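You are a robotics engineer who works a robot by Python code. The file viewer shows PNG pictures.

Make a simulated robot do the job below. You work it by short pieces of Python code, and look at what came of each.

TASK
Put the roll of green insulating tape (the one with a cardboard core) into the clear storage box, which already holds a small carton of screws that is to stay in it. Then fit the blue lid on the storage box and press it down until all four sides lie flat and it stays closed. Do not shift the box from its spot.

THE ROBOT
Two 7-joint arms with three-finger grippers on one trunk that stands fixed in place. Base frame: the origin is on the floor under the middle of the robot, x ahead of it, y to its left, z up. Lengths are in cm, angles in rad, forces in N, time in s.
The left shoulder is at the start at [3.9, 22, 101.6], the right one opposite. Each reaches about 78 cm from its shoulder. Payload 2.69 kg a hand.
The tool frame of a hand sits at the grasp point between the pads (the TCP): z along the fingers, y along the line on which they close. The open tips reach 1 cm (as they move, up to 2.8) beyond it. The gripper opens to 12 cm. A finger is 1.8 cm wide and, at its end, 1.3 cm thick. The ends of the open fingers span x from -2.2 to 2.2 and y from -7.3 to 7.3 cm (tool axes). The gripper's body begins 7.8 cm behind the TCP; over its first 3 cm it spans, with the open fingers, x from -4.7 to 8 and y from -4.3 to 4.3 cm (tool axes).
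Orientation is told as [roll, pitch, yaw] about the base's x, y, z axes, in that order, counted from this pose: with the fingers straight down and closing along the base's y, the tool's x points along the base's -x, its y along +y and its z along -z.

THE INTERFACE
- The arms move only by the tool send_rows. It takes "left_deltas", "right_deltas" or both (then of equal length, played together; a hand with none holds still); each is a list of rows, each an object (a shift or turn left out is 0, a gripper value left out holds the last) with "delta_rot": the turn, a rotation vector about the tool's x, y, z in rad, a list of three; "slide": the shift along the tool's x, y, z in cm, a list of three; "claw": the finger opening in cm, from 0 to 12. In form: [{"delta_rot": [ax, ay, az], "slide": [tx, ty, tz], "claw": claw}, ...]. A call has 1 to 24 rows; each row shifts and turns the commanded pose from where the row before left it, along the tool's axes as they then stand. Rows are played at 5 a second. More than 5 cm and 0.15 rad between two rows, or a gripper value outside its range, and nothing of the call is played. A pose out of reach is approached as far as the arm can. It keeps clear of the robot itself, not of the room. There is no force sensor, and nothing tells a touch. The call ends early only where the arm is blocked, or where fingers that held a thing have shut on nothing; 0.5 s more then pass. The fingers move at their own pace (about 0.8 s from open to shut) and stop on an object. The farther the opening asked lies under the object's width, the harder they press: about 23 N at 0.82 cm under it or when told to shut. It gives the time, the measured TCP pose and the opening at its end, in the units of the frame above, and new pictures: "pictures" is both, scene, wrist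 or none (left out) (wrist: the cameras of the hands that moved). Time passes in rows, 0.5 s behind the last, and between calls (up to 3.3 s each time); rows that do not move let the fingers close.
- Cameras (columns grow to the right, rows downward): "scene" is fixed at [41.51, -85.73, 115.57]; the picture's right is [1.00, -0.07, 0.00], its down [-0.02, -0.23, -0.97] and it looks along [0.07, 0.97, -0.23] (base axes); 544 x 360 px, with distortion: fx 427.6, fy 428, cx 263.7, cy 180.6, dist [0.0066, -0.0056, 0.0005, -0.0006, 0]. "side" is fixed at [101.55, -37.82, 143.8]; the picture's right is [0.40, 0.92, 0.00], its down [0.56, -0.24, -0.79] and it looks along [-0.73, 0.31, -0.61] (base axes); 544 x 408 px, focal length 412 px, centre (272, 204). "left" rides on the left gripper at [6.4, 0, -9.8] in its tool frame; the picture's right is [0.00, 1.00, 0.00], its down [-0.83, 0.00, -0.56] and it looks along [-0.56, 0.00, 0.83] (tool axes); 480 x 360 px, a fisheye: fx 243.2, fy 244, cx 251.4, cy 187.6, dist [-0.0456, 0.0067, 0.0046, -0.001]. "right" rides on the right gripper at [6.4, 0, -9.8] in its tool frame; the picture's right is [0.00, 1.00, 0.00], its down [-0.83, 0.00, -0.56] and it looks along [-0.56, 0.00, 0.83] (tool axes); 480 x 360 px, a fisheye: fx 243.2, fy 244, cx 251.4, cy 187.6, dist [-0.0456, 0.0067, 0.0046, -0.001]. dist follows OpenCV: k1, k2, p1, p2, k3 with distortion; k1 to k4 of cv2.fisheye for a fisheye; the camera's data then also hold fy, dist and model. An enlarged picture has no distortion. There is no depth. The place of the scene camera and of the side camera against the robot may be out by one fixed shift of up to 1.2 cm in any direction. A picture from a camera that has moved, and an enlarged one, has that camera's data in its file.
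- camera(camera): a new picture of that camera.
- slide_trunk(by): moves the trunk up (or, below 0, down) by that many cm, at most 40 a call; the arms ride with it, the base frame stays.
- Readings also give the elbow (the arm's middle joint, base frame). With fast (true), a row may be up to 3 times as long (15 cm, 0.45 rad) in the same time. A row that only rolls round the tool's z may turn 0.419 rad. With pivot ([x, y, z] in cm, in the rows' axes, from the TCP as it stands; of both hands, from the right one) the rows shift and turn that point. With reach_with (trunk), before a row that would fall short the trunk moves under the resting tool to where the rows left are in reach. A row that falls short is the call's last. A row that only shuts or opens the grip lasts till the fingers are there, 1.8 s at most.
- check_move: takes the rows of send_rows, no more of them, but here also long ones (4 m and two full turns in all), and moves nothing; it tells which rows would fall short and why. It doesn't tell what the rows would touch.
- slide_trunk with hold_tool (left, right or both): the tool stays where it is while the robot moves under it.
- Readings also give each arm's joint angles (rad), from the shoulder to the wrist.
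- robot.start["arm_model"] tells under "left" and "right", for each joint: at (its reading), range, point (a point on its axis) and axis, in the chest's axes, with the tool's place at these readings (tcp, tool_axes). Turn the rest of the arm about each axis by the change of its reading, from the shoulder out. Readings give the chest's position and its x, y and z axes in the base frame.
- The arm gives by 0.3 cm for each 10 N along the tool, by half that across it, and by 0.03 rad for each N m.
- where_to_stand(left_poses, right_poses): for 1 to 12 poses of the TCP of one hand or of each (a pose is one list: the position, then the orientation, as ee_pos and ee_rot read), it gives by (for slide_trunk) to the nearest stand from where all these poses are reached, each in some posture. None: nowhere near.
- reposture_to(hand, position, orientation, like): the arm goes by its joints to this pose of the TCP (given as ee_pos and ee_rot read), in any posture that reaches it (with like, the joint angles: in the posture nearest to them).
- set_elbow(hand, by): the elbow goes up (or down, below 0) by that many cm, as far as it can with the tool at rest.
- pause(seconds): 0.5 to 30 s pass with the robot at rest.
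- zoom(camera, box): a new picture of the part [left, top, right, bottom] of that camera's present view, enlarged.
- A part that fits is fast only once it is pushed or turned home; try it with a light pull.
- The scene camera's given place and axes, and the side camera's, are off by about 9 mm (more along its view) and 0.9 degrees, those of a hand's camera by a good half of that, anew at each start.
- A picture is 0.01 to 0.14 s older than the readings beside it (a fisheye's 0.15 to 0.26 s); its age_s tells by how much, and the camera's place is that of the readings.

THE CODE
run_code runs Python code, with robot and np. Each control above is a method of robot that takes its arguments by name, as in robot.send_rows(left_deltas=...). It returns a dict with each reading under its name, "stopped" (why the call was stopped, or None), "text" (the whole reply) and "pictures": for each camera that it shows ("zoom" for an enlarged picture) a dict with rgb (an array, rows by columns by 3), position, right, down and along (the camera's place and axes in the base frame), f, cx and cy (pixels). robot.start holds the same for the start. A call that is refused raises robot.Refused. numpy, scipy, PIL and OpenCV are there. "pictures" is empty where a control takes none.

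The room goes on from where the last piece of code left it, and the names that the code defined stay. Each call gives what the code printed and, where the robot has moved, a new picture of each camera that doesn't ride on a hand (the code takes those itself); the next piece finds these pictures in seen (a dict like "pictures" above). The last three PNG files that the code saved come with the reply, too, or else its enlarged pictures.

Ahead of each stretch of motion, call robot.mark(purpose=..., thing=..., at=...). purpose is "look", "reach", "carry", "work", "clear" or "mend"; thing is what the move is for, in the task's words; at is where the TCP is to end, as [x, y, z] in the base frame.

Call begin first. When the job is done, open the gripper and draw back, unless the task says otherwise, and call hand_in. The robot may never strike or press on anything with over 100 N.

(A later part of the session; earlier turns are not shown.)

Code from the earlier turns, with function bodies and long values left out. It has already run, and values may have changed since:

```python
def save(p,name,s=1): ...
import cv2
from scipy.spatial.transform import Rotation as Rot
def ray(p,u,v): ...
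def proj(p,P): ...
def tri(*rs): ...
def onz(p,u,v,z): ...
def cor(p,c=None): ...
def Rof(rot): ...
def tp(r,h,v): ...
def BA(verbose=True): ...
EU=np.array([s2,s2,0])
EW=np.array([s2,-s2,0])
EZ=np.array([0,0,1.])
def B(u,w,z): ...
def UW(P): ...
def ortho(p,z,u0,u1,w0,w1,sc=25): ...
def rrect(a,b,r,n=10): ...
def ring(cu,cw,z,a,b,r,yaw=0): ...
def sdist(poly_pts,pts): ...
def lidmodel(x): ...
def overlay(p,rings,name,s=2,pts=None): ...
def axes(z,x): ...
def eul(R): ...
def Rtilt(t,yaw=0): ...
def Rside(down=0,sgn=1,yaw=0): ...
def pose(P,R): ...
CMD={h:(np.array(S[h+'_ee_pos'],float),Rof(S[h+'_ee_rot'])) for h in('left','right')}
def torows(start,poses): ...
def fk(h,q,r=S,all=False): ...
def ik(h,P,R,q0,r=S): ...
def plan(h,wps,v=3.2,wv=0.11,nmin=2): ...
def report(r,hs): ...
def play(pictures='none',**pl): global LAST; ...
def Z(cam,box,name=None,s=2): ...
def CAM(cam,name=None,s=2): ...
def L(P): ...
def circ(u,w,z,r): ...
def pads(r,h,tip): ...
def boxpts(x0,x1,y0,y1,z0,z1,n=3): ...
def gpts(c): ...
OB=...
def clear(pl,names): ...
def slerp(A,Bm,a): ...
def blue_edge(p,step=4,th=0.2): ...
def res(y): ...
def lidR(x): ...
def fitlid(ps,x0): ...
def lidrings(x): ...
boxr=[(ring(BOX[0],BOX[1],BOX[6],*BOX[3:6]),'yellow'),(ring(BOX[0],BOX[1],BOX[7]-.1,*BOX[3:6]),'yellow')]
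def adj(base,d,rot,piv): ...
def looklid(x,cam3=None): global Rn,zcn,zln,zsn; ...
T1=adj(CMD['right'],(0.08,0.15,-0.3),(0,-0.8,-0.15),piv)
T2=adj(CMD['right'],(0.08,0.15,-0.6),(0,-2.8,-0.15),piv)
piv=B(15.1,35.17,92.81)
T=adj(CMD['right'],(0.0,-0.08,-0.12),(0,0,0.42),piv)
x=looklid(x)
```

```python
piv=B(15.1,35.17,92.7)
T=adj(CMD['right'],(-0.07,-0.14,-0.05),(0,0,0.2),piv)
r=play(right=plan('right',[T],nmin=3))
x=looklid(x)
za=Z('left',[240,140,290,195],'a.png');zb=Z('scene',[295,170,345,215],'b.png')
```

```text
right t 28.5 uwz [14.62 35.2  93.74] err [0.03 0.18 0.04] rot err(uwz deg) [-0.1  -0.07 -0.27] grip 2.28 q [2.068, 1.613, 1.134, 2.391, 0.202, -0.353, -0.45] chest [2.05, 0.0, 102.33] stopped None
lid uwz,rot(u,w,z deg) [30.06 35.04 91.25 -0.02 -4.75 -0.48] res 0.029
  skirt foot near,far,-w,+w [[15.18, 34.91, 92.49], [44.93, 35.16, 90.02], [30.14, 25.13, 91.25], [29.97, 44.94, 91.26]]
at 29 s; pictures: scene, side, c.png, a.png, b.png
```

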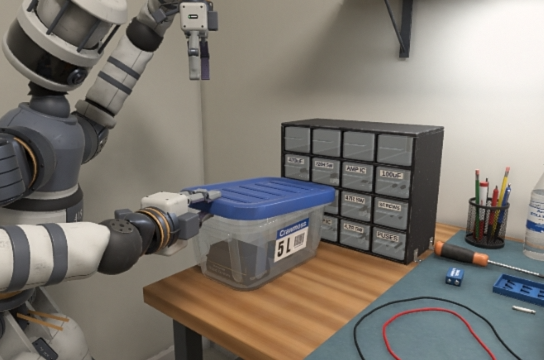

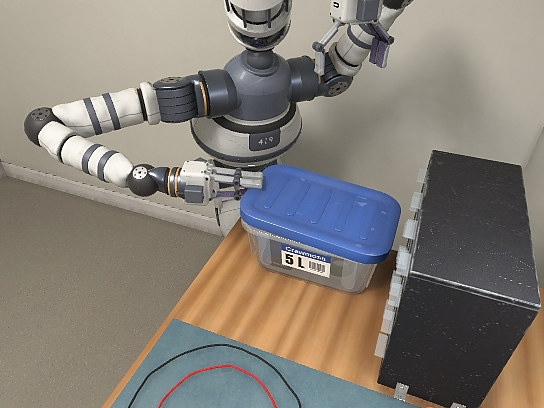

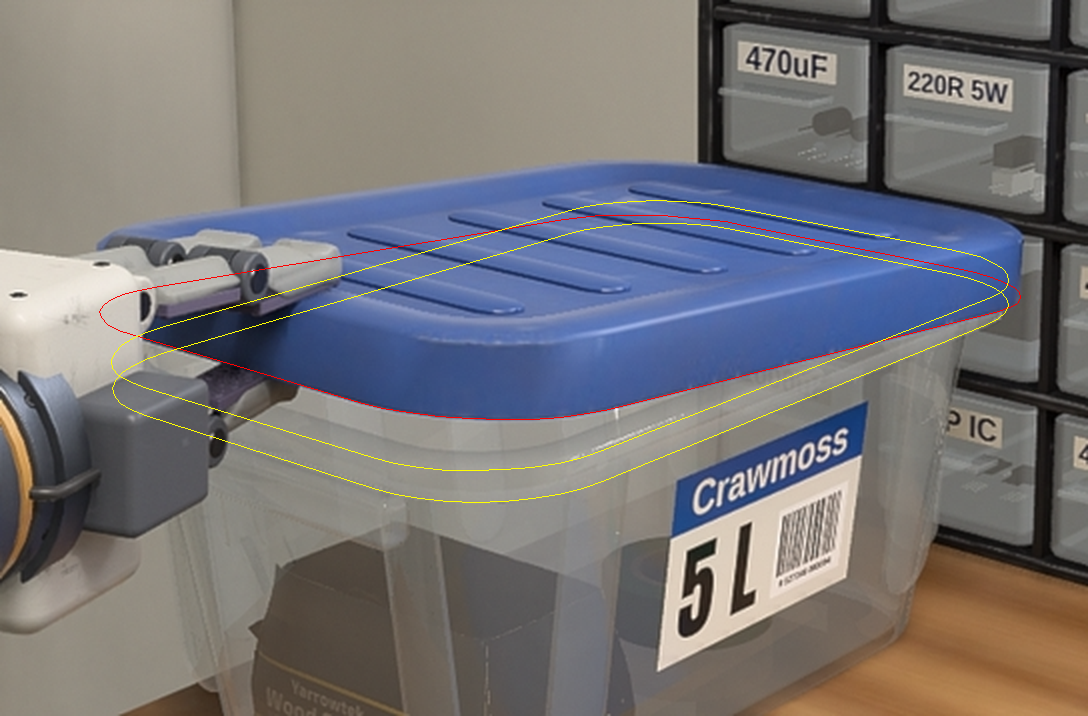

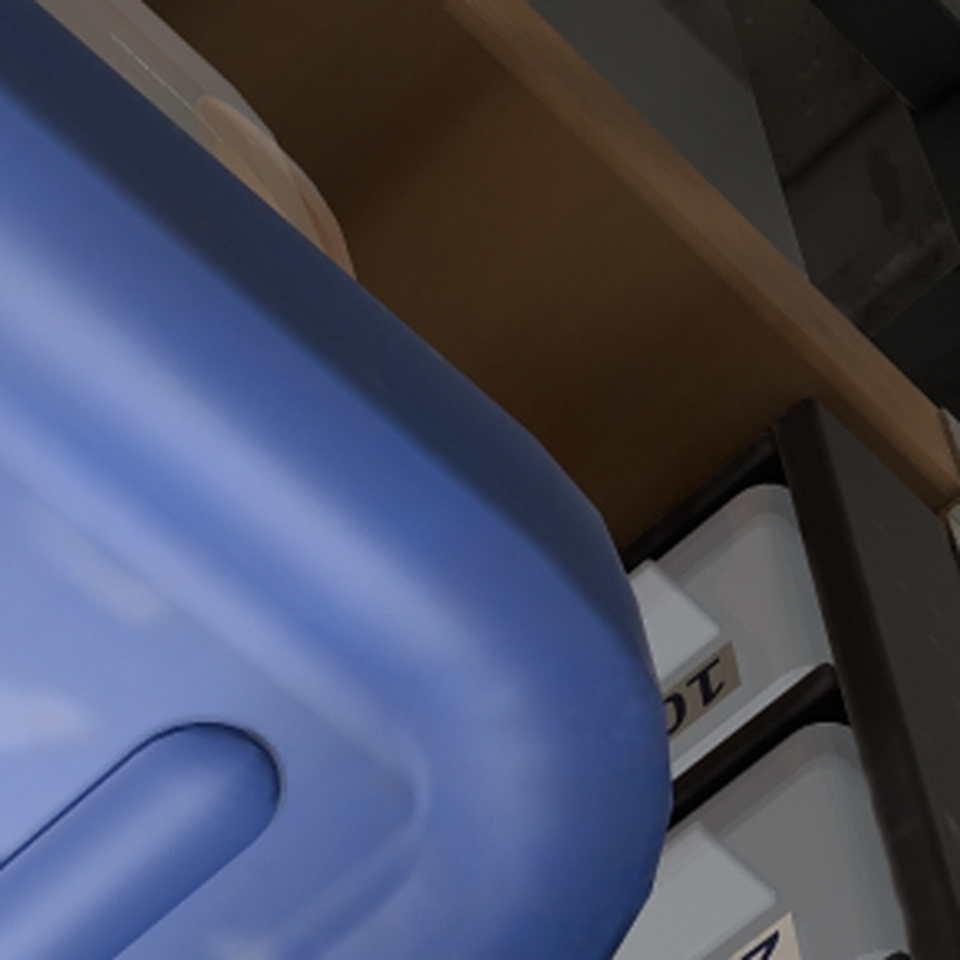

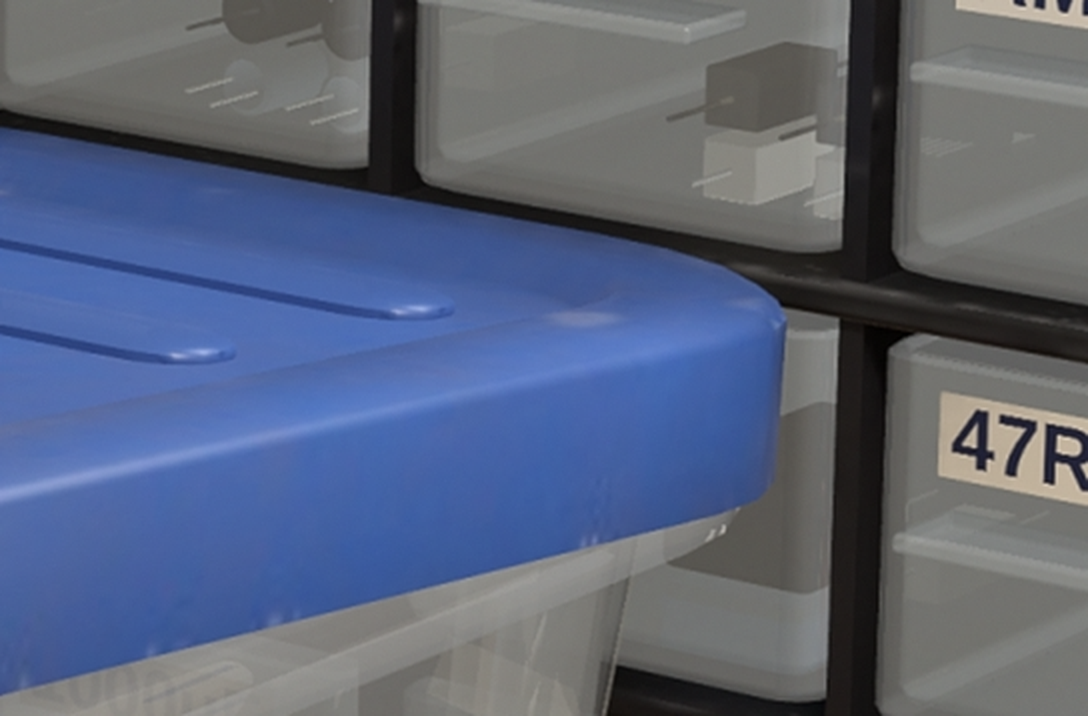

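```python
P,R=CMD['right']
pl=[(P+B(-.03,.07,.15),R,2.6),(P+B(-.08,.13,.36),R,3.1),(P+B(-.1,.13,.38),R,3.1),(P+B(-.15,.13,.38),R,3.1)]
for du in (.5,1.0,1.5,2.0,2.5,3.0,3.6,4.2): pl.append((P+B(-du,.13,.38),R,3.1))
c=robot.check_move(right_deltas=torows(CMD['right'],pl))['text'];print(c)
if 'every row' in c:
    robot.mark(purpose='clear',thing='blue lid',at=L(pl[-1][0]))
    r=play(right=pl)
    x=looklid(np.array([29.9,35.1,90.2,0,0,0]))
```

```text
every row is in reach
right t 31.5 uwz [10.4  35.09 93.96] err [ 0.01 -0.06 -0.12] rot err(uwz deg) [-0.1  -0.07 -0.27] grip 3.13 q [2.016, 1.801, 1.201, 2.423, 0.003, -0.49, -0.269] chest [2.04, 0.0, 102.33] stopped None
lid uwz,rot(u,w,z deg) [29.91 35.11 89.35  0.14 -0.2  -0.1 ] res 0.024
  skirt foot near,far,-w,+w [[14.98, 35.08, 89.4], [44.84, 35.14, 89.3], [29.93, 25.21, 89.37], [29.89, 45.01, 89.32]]
at 31 s; pictures: scene, side, a.png, b.png, c.png
```

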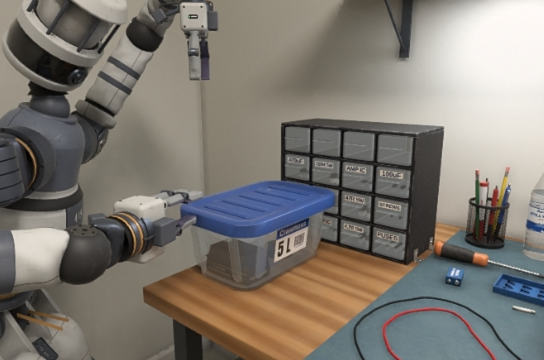

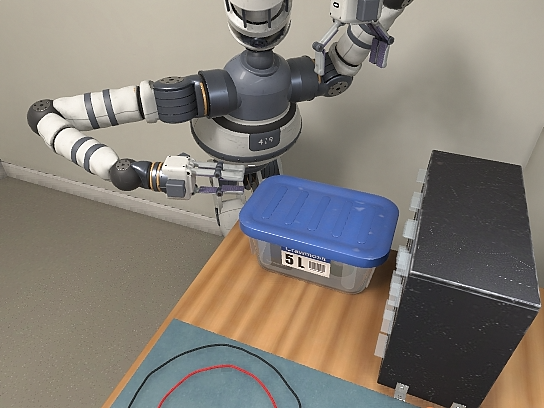

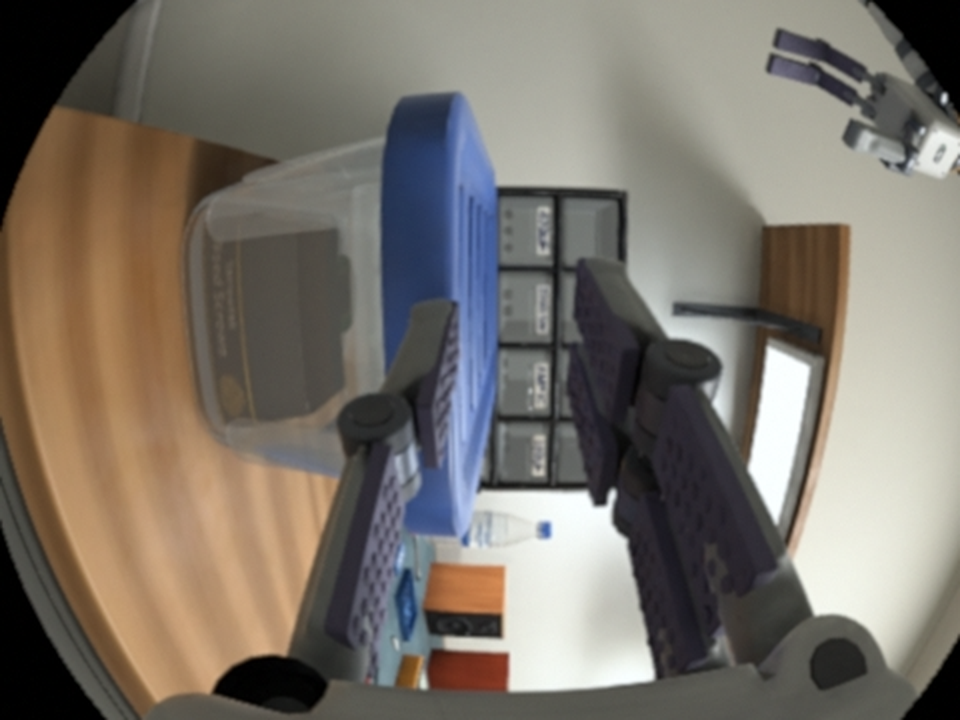

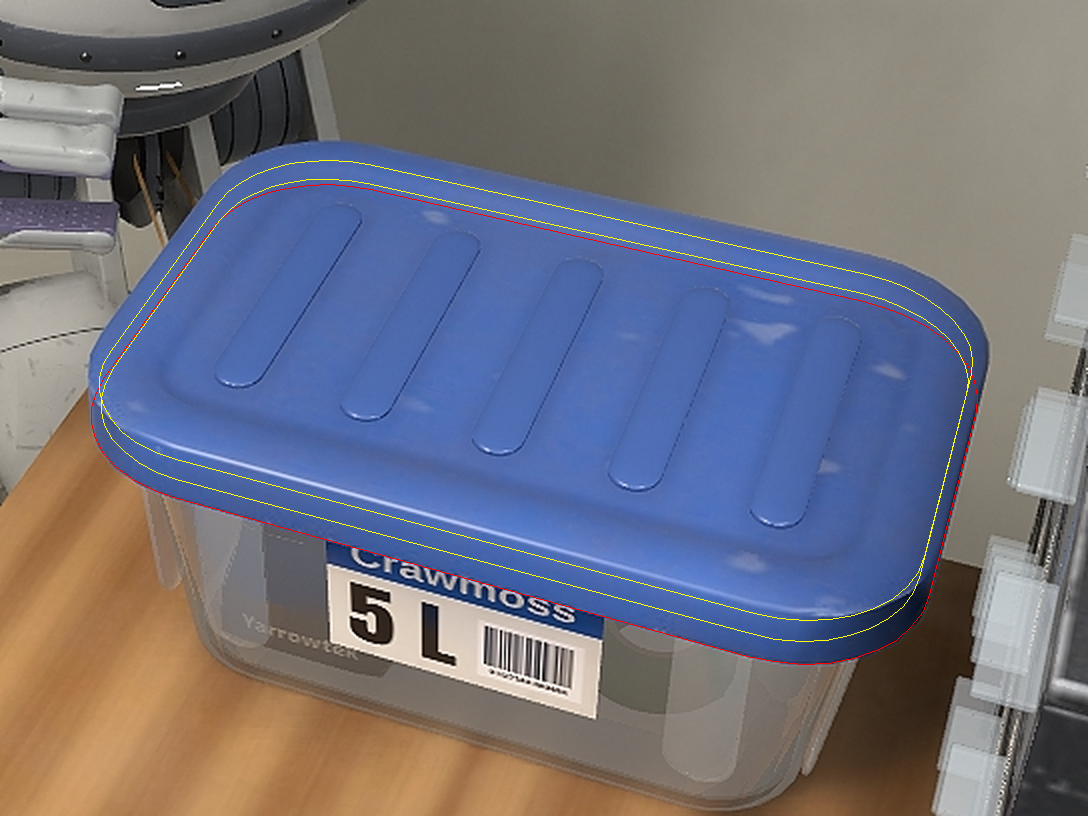

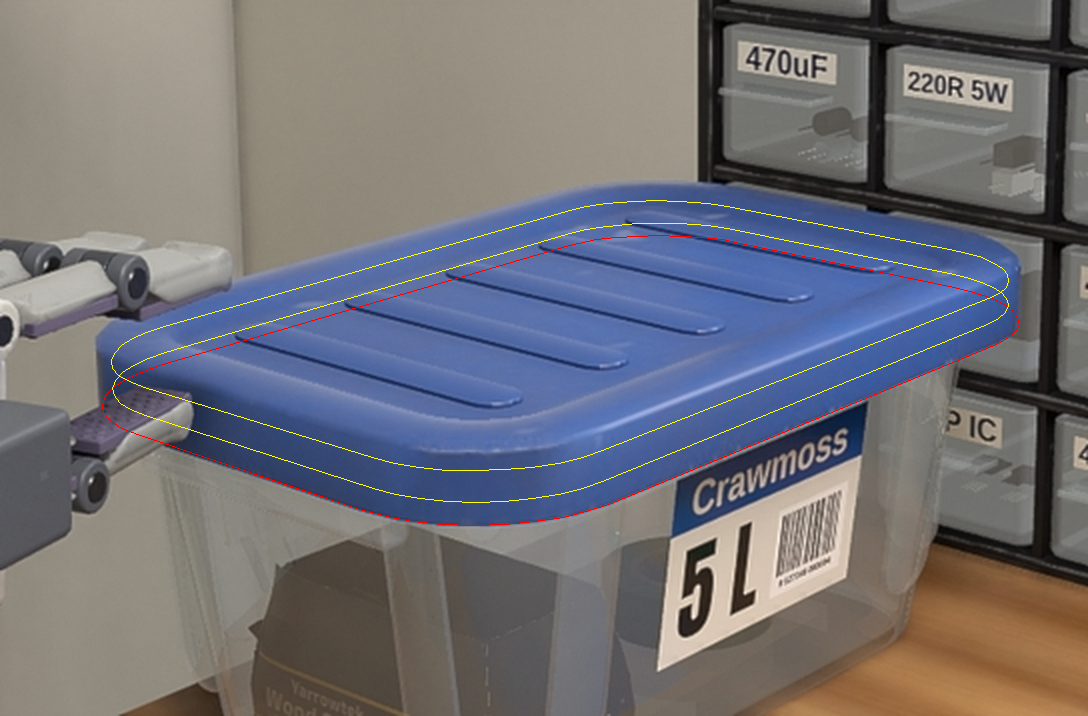

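```python
x_loose=x.copy();zs_loose,zc_loose=zsn,zcn
zb_loose=Z('scene',[295,170,345,215]);zd_loose=Z('scene',[225,205,315,260])
def Rdown(tu=0,tw=0):
    z=-EZ+np.tan(np.radians(tu))*EU+np.tan(np.radians(tw))*EW
    return axes(z,Rot.from_euler('z',25,degrees=True).apply(-EW))
R=CMD['right'][1];Rd=Rdown(2)
pl=plan('right',[(B(13,35.6,97.8),slerp(R,Rd,.2),2),(B(22,35.4,99),slerp(R,Rd,.65),0),(B(29.9,35.1,96.3),Rd,0)],v=3,wv=.125)
OB['closed']=([14.9,25.1,77.7],[44.9,45.1,91.7])
print(clear(pl,['closed','cab']))
tail=[(B(29.9,35.1,92),Rd),(B(21.5,35.1,96),Rd),(B(21.5,35.1,92),Rd),(B(29.9,39.5,96),Rd),(B(29.9,39.5,92),Rd),(B(38.3,35.1,96),Rdown(8)),(B(38.3,35.1,92),Rdown(8)),(B(29.9,30.7,96),Rd),(B(29.9,30.7,92),Rd)]
c=robot.check_move(right_deltas=torows(CMD['right'],pl+tail))['text'];print(len(pl),c)
if 'every row' in c:
    robot.mark(purpose='reach',thing='blue lid',at=L(B(29.9,35.1,94.3)))
    r=play(right=pl)
    robot.mark(purpose='work',thing='blue lid',at=L(B(29.9,35.1,93.7)))
    r=play(right=[(B(29.9,35.1,z),Rd,0) for z in (95.4,94.6,94.1,93.7,93.3,93.0,93.0)])
    x=looklid(x)
```

```text
{'closed': array([1.5, 2. , 3. , 3.3, 3.7, 3.9, 4.1, 4.2, 4. , 3.5, 2.8, 2.1, 1.8]), 'cab': array([31.8, 30.6, 29.2, 27.7, 26.1, 24.5, 22.8, 21.2, 19.6, 17.9, 15. ,
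       12.4, 11.3])}
13 every row is in reach
right t 35.2 uwz [29.8  35.09 96.4 ] err [-0.1  -0.01  0.1 ] rot err(uwz deg) [-0.09  0.38  0.26] grip 0.0 q [2.285, 0.246, 1.63, 1.3, -1.288, -1.756, 1.442] chest [2.07, 0.0, 102.25] stopped None
right t 36.6 uwz [29.86 35.19 93.89] err [-0.04  0.09  0.89] rot err(uwz deg) [0.14 0.59 0.38] grip 0.0 q [2.25, 0.264, 1.593, 1.349, -1.304, -1.696, 1.457] chest [1.94, -0.06, 102.36] stopped None
lid uwz,rot(u,w,z deg) [29.91 35.14 89.34 -0.02 -0.17 -0.06] res 0.028
  skirt foot near,far,-w,+w [[14.99, 35.12, 89.39], [44.84, 35.15, 89.3], [29.92, 25.24, 89.34], [29.9, 45.04, 89.35]]
at 37 s; pictures: scene, side, a.png, b.png, c.png
```

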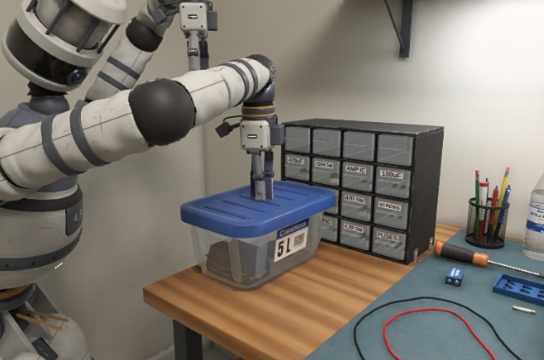

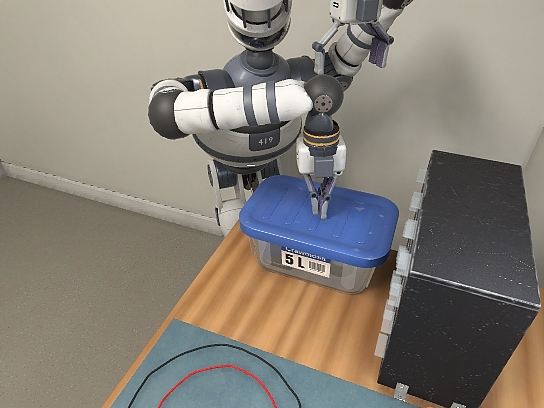

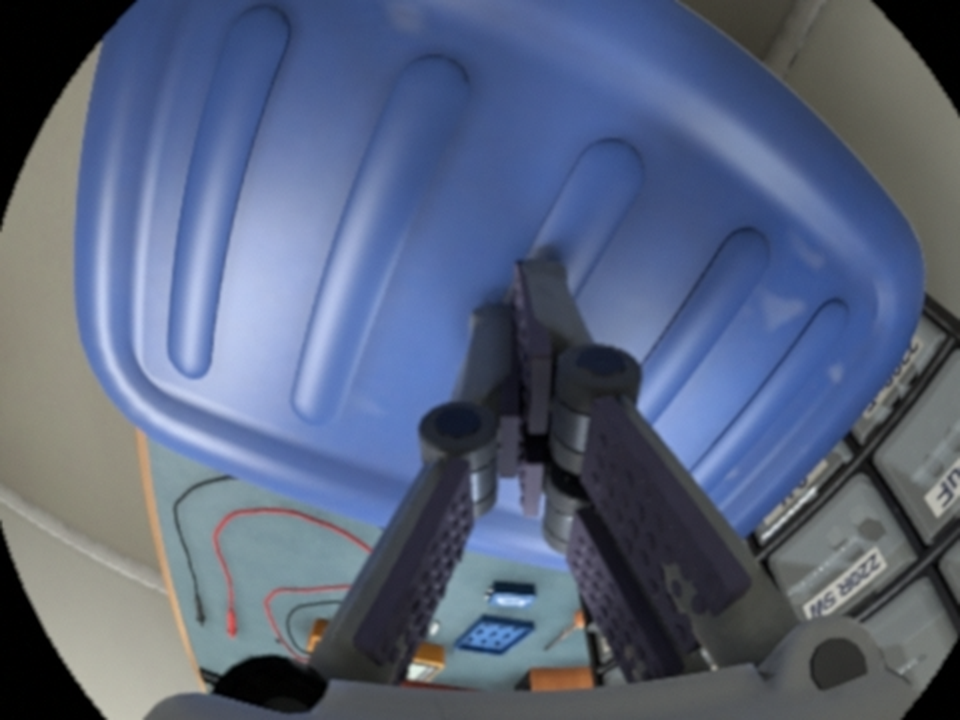

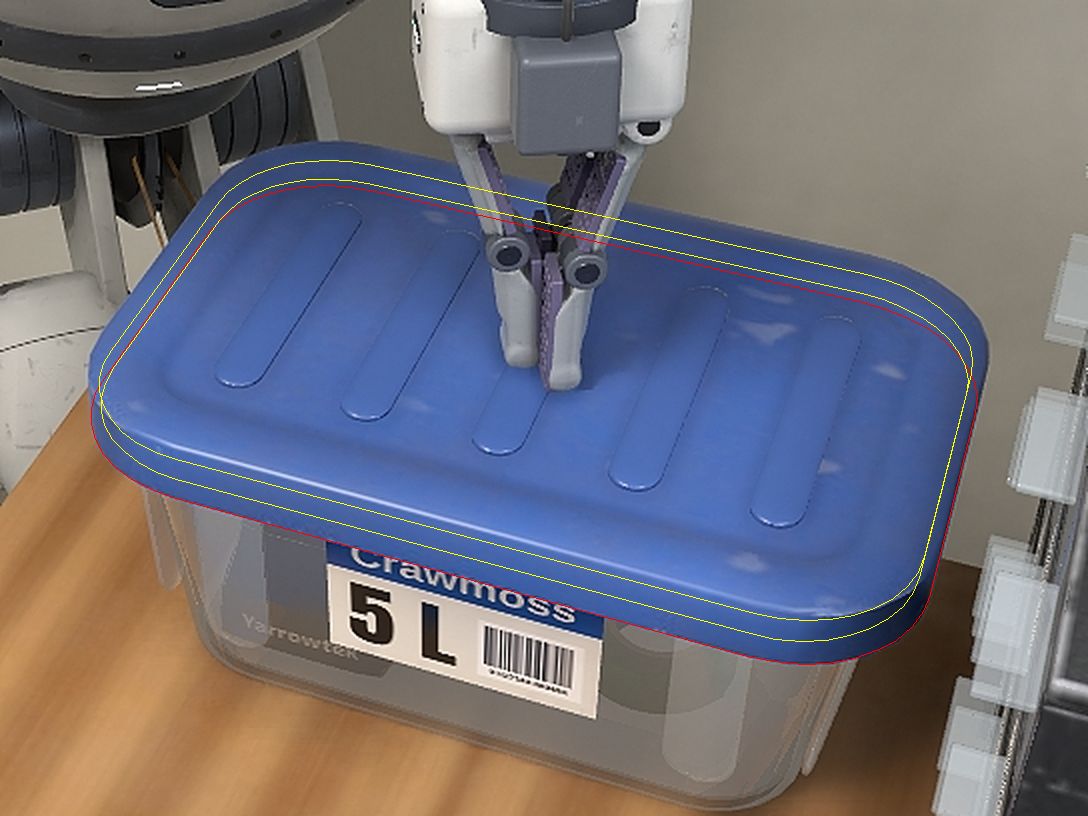

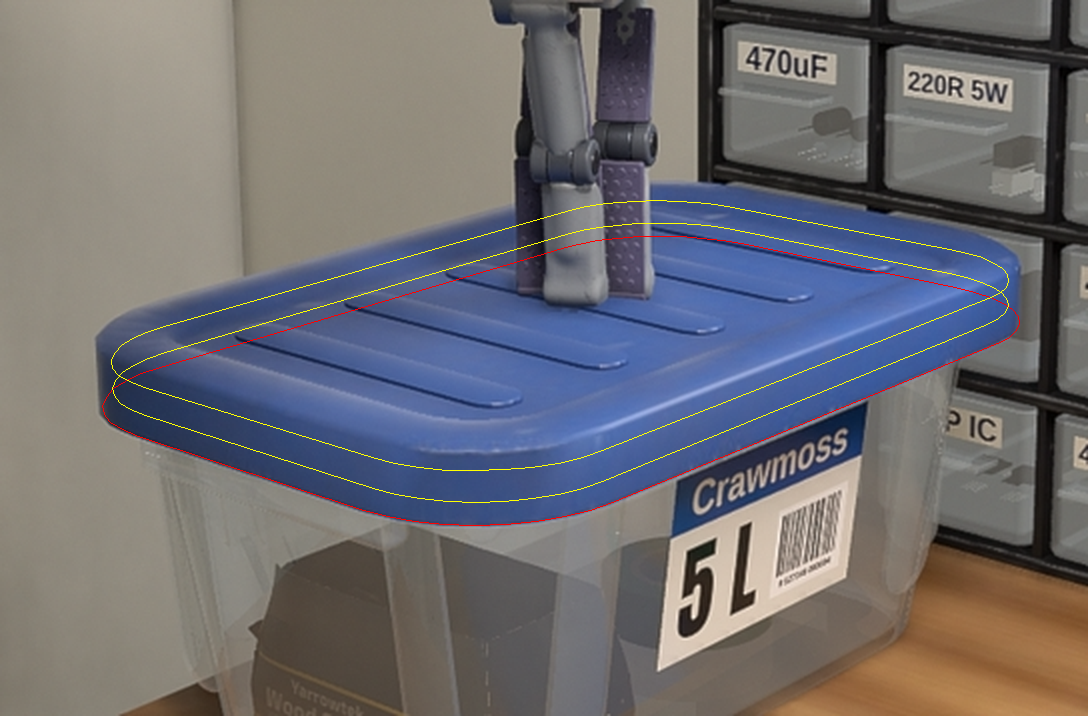

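```python
r=play(right=[(B(29.9,35.1,z),Rd,0) for z in (92.75,92.5,92.3,92.2)])
x=looklid(x)
def shift(p0,p1,box):
    l,t,r_,b=[int(v/2) for v in box]
    g=lambda p:cv2.GaussianBlur(np.asarray(p['rgb']).astype(np.float32)@np.array([-1,0,1],np.float32)+np.asarray(p['rgb']).astype(np.float32).mean(2),(0,0),0.8)
    A=g(p0)[t:b,l:r_];Bm=g(p1)
    W=np.array([[1,0,l],[0,1,t]],np.float32)
    _,W=cv2.findTransformECC(A,Bm,W,cv2.MOTION_TRANSLATION,(3,100,1e-5),None,1)
    return np.round([W[0,2]-l,W[1,2]-t],2)
def sinks():
    for n,bx,d in(('near/-w',(90,300,190,440),82),('near/+w',(380,440,620,540),70),('far/+w',(940,230,1030,360),88),('far/-w',(560,170,700,205),100)):
        try: print(n,(shift(zc_loose,zcn,bx)*d/zcn['f']).round(2),end='; ')
        except Exception as e: print(n,'fail',end='; ')
    print()
sinks()
```

```text
right t 37.7 uwz [29.85 35.2  93.88] err [-0.05  0.1   1.68] rot err(uwz deg) [0.38 0.86 0.16] grip 0.0 q [2.25, 0.269, 1.592, 1.351, -1.3, -1.689, 1.454] chest [1.87, 0.05, 102.26] stopped None
lid uwz,rot(u,w,z deg) [29.91 35.14 89.34 -0.03 -0.17 -0.07] res 0.029
  skirt foot near,far,-w,+w [[14.99, 35.12, 89.38], [44.84, 35.15, 89.29], [29.93, 25.23, 89.33], [29.9, 45.04, 89.34]]
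near/-w [ 0.18 -0.04]; near/+w [-0.01 -0.  ]; far/+w [-0.  0.]; far/-w [ 0.68 -0.04];
at 38 s; pictures: scene, side, a.png, b.png, c.png
```

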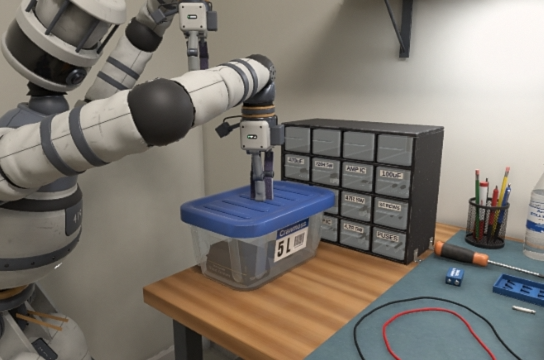

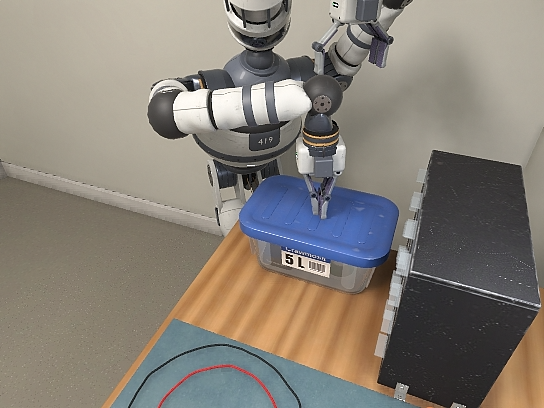

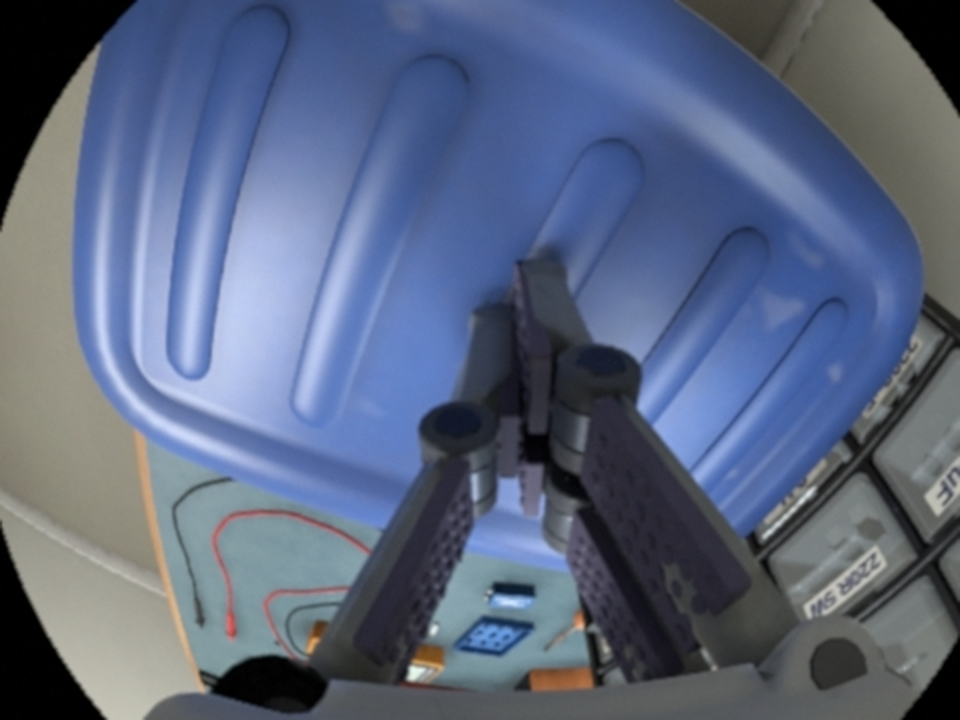

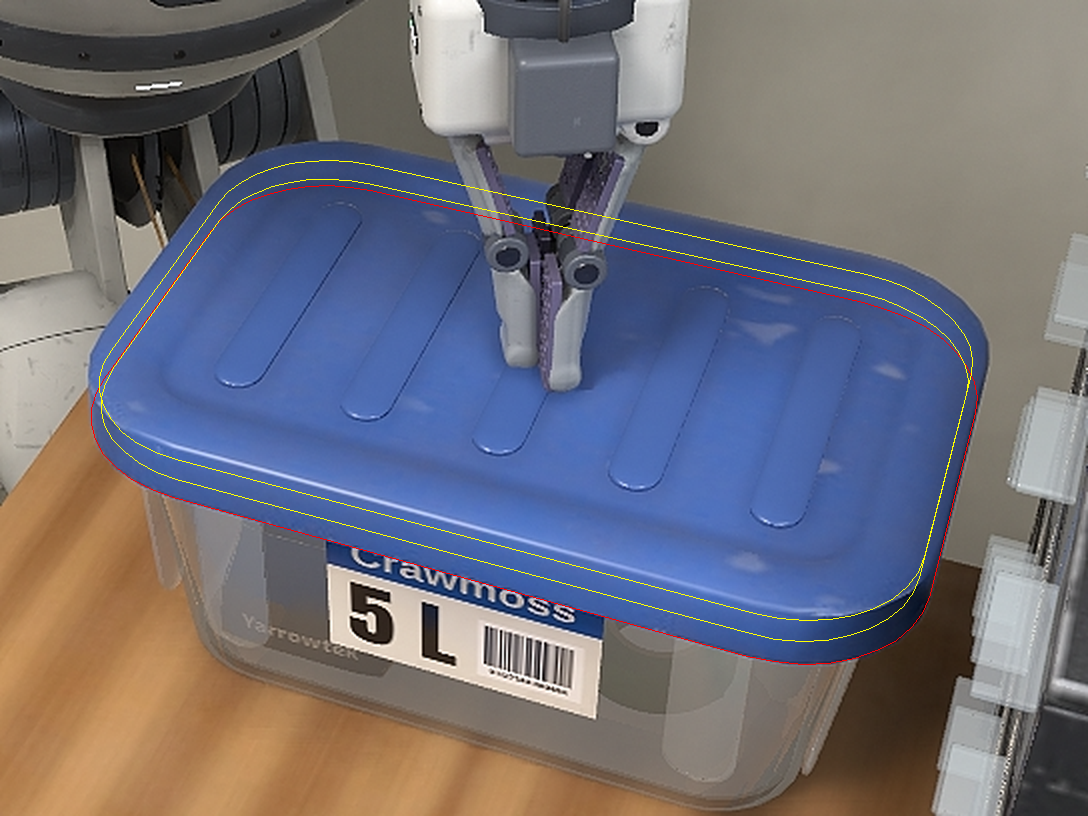

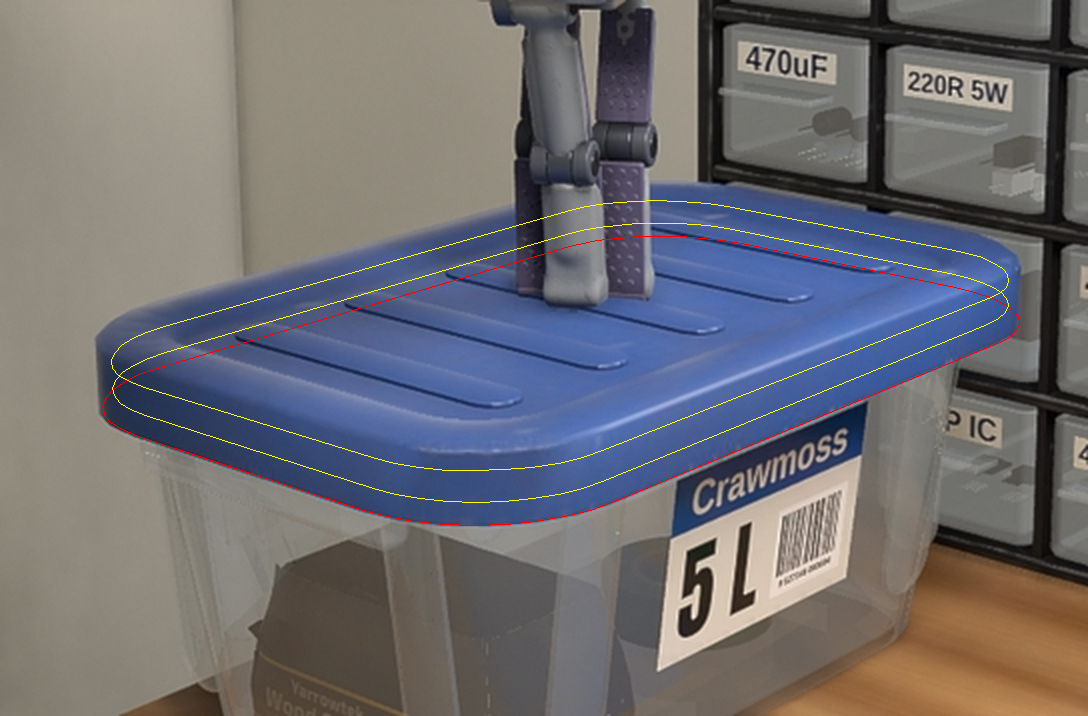

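```python
def sinks():
    for n,bx,d in(('near/-w',(92,335,135,440),82),('near/+w',(380,440,620,540),70),('far/+w',(940,230,1030,360),88),('label',(660,510,850,660),78)):
        try: print(n,(shift(zc_ref,zcn,bx)*d/zcn['f']).round(2),end='; ')
        except Exception as e: print(n,'fail',end='; ')
    print()
zc_ref=zcn;zs_ref=zsn
def press(u,w,R,zend,lift=95.8):
    P0,R0_=CMD['right'];a=UW(P0);t=np.array([u,w,0]);a0=np.r_[a[:2],0]
    pl=plan('right',[(B(a[0],a[1],94.7),R0_),(B(*(a0*.8+t*.2)[:2],lift+.3),slerp(R0_,R,.2)),(B(*(a0*.2+t*.8)[:2],lift+.3),slerp(R0_,R,.8)),(B(u,w,95.0),R)],v=2.4)
    zs=list(np.arange(94.4,zend+.1,-.4))+[zend,zend]
    pl+=[(B(u,w,z),R,0) for z in zs]
    c=robot.check_move(right_deltas=torows(CMD['right'],pl))['text']
    if 'every row' not in c: print(c);return None
    robot.mark(purpose='work',thing='blue lid',at=L(B(u,w,93.7)))
    return play(right=pl)
r=press(17.2,35.1,Rdown(0),92.75)
x=looklid(x);sinks()
```

```text
right t 40.6 uwz [17.19 35.26 94.28] err [-0.01  0.16  1.53] rot err(uwz deg) [-0.07  0.54  0.12] grip 0.0 q [2.346, 0.651, 1.58, 1.892, -1.18, -1.698, 1.616] chest [1.87, 0.07, 102.27] stopped None
lid uwz,rot(u,w,z deg) [29.91 35.11 89.34  0.06 -0.13 -0.06] res 0.026
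  skirt foot near,far,-w,+w [[14.98, 35.09, 89.37], [44.83, 35.12, 89.3], [29.92, 25.21, 89.35], [29.9, 45.01, 89.32]]
near/-w [-0.05  0.03]; near/+w [-0.    0.01]; far/+w [-0.01 -0.  ]; label [-0.01 -0.  ];
at 41 s; pictures: scene, side, a.png, b.png, c.png
```

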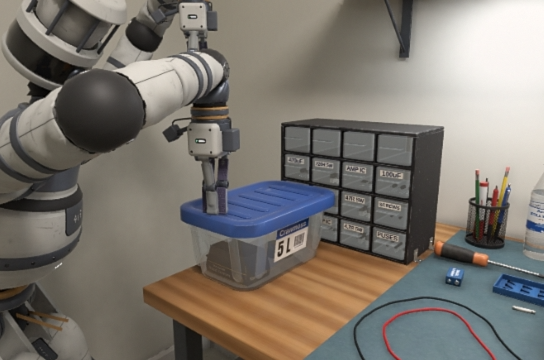

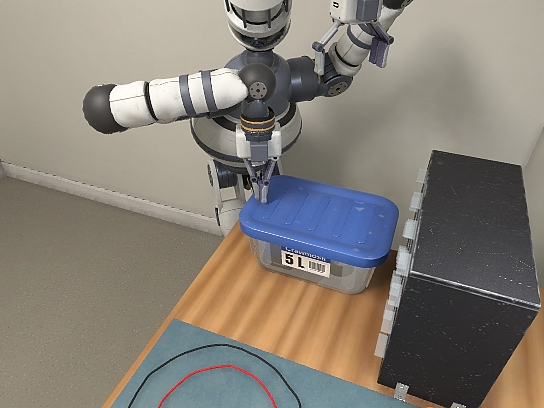

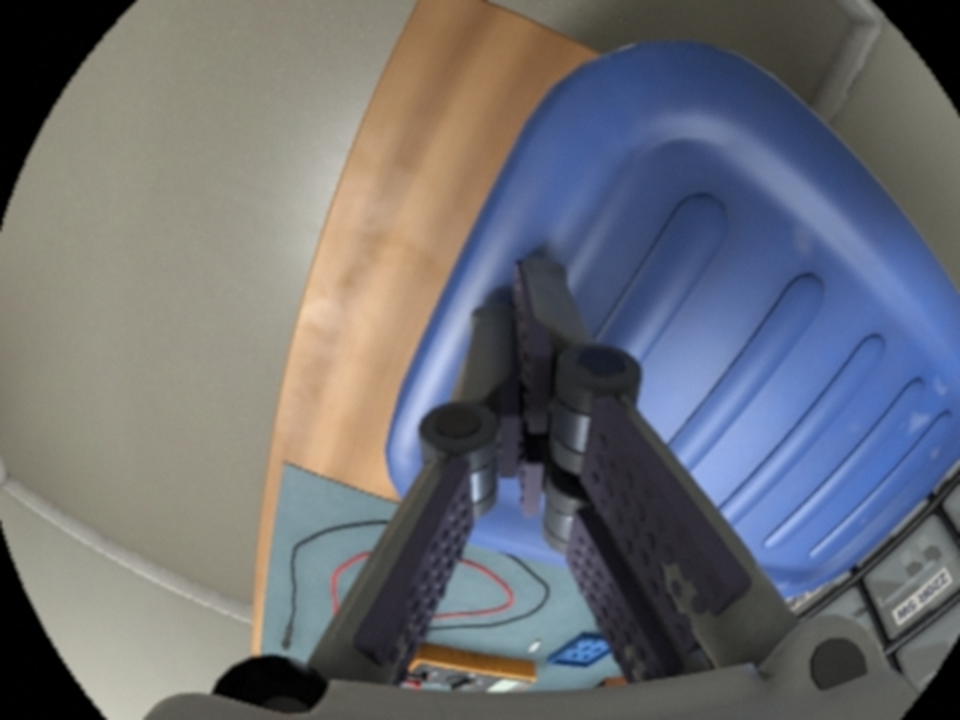

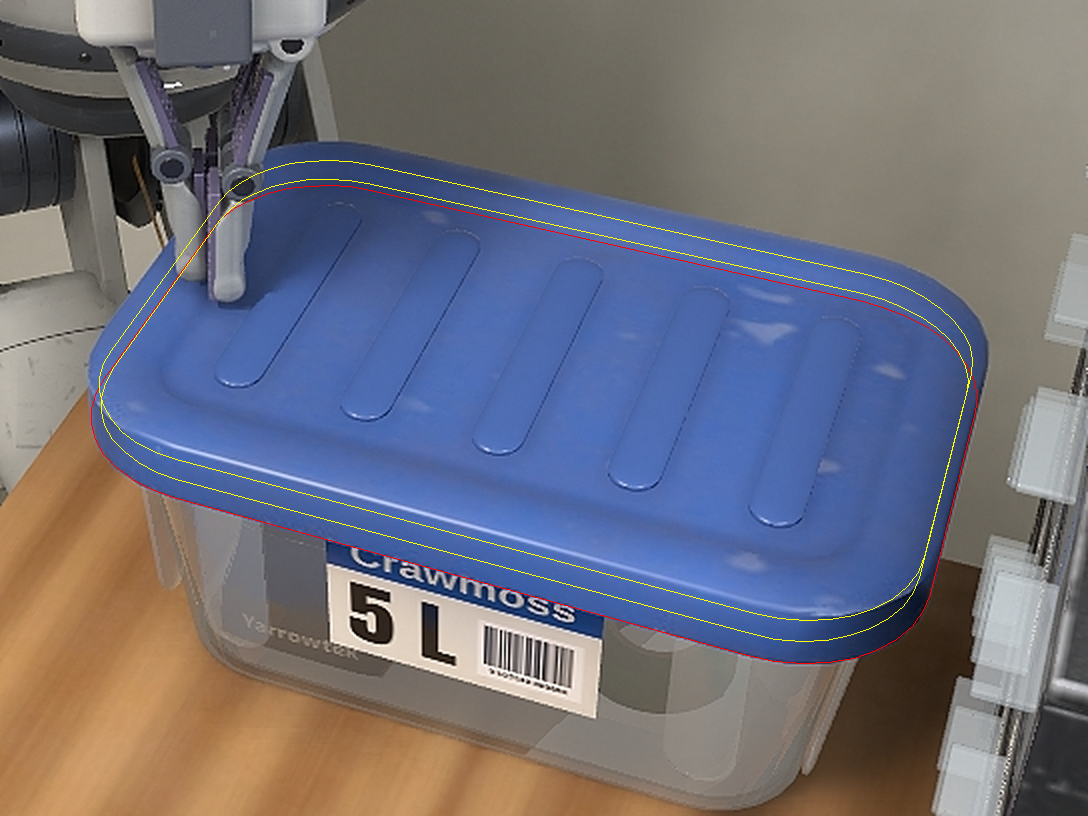

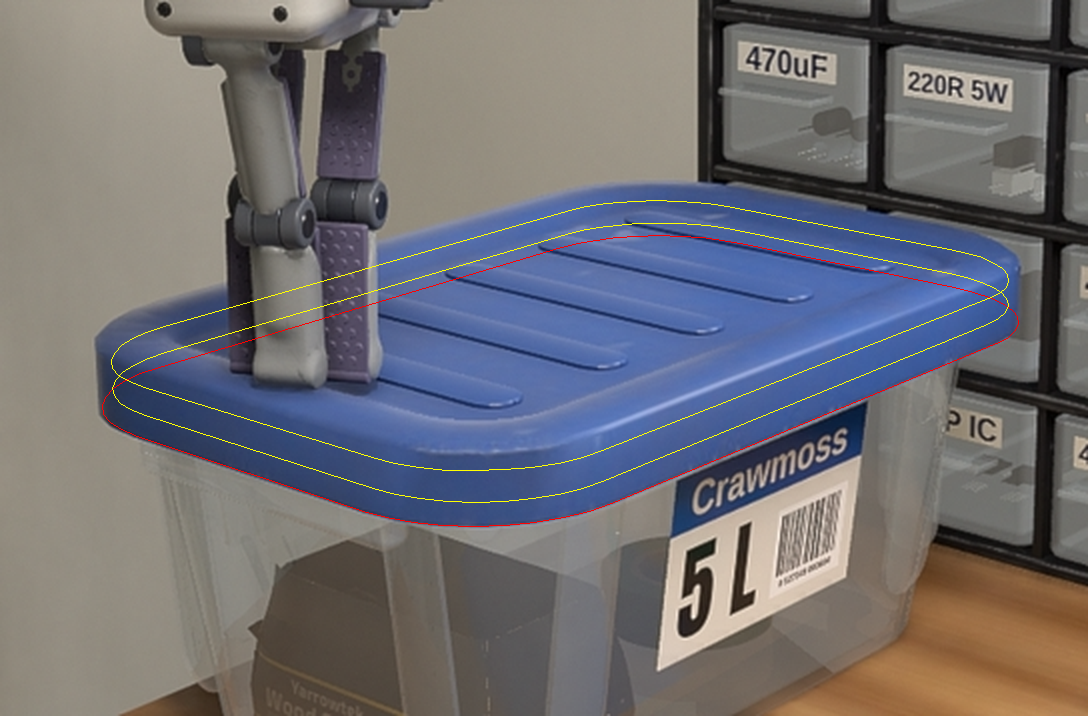

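```python
def press(u,w,R,zend,lat=(0,0),lift=95.9):
    P0,R0_=CMD['right'];a=UW(P0);t=np.array([u,w,0]);a0=np.r_[a[:2],0]
    pl=plan('right',[(B(a[0],a[1],95.0),R0_),(B(*(a0*.8+t*.2)[:2],lift+.4),slerp(R0_,R,.2)),(B(*(a0*.2+t*.8)[:2],lift+.4),slerp(R0_,R,.8)),(B(u,w,95.2),R)],v=2.4)
    zs=list(np.arange(94.5,zend+.1,-.4))+[zend,zend]
    pl+=[(B(u,w,z)+B(*lat,0)*max(0,(94.3-z)/(94.3-zend)),R,0) for z in zs]
    print(clear(pl,['cab']))
    c=robot.check_move(right_deltas=torows(CMD['right'],pl))['text']
    if 'every row' not in c: print(c);return None
    robot.mark(purpose='work',thing='blue lid',at=L(B(u,w,94.2)))
    return play(right=pl)
r=press(30.2,27.3,Rdown(2,-11),92.8,(0,-.05))
x=looklid(x);sinks()
```

```text
{'cab': array([23.7, 23.5, 21.3, 19.3, 17.3, 15.2, 13.3, 11.7, 11. , 11. , 11. ,
       11. , 11. , 11. , 11. , 11. ])}
right t 43.9 uwz [30.26 27.35 94.23] err [0.06 0.1  1.43] rot err(uwz deg) [ 0.31  0.5  -0.04] grip 0.0 q [2.26, 0.216, 1.606, 1.403, -1.112, -1.6, 1.574] chest [1.87, 0.05, 102.25] stopped None
lid uwz,rot(u,w,z deg) [29.91 34.96 89.41 -0.74 -0.18 -0.09] res 0.024
  skirt foot near,far,-w,+w [[14.99, 34.94, 89.45], [44.84, 34.99, 89.36], [29.93, 25.06, 89.28], [29.9, 44.87, 89.53]]
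near/-w [-0.13 -0.03]; near/+w [-0.17 -0.19]; far/+w [-0.13 -0.14]; label [-0.07 -0.18];
at 44 s; pictures: scene, side, a.png, b.png, c.png
```

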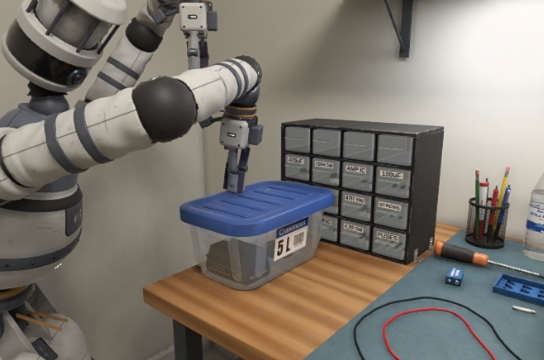

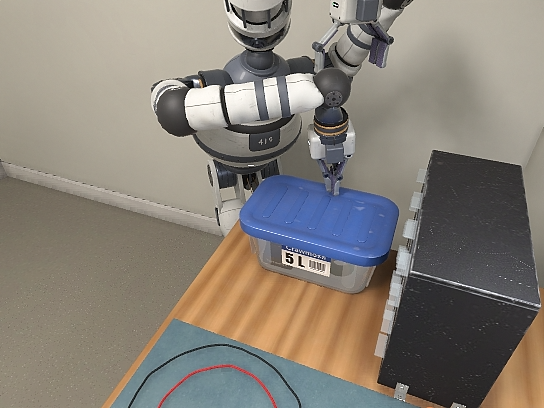

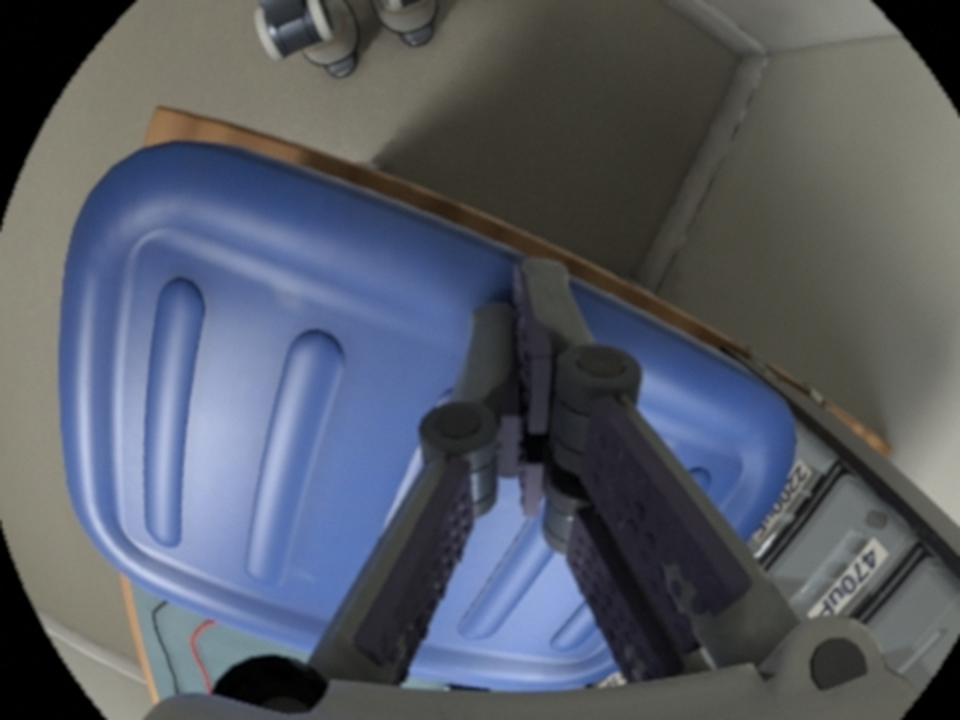

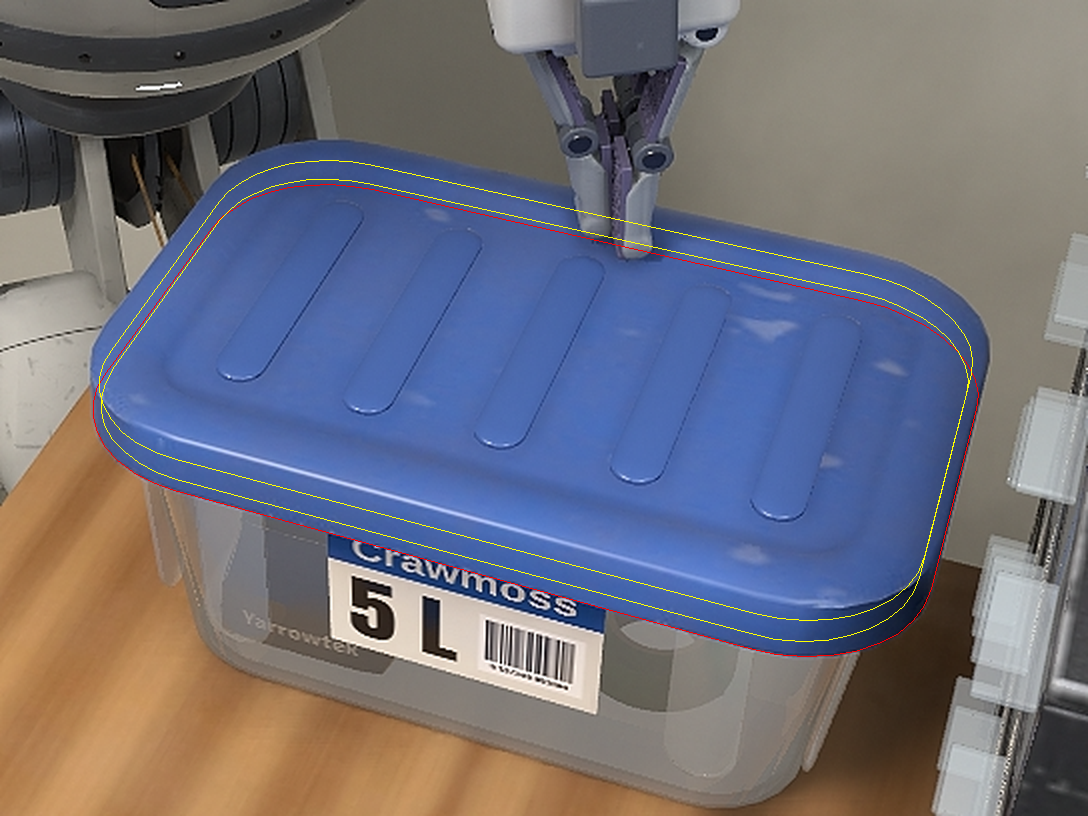

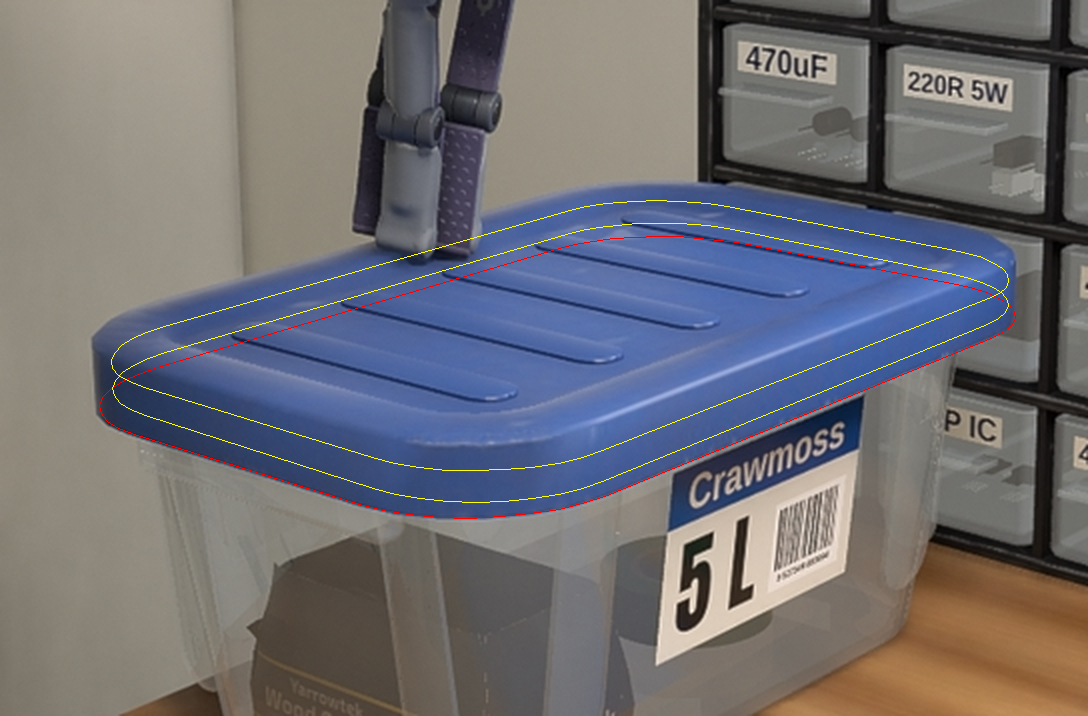

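```python
r=press(41.0,35.1,Rdown(14,0),92.6,(0.08,0))
x=looklid(x);sinks()
```

```text
{'cab': array([11. , 10.7,  8.9,  7.2,  5.5,  3.9,  2.5,  2. ,  2. ,  2. ,  2. ,
        2. ,  1.9,  1.9,  1.9])}
right t 47.2 uwz [41.01 35.16 94.  ] err [-0.07  0.06  1.4 ] rot err(uwz deg) [0.59 0.65 0.01] grip 0.0 q [2.25, -0.007, 1.518, 0.883, -1.311, -1.47, 1.265] chest [1.89, 0.02, 102.11] stopped None
lid uwz,rot(u,w,z deg) [29.9  35.11 89.29 -0.16 -0.34  0.01] res 0.054
  skirt foot near,far,-w,+w [[14.97, 35.11, 89.38], [44.83, 35.1, 89.21], [29.9, 25.21, 89.27], [29.9, 45.01, 89.32]]
near/-w [-0.06 -0.  ]; near/+w [-0.01 -0.  ]; far/+w [-0.  0.]; label [-0. -0.];
at 47 s; pictures: scene, side, a.png, b.png, c.png
```

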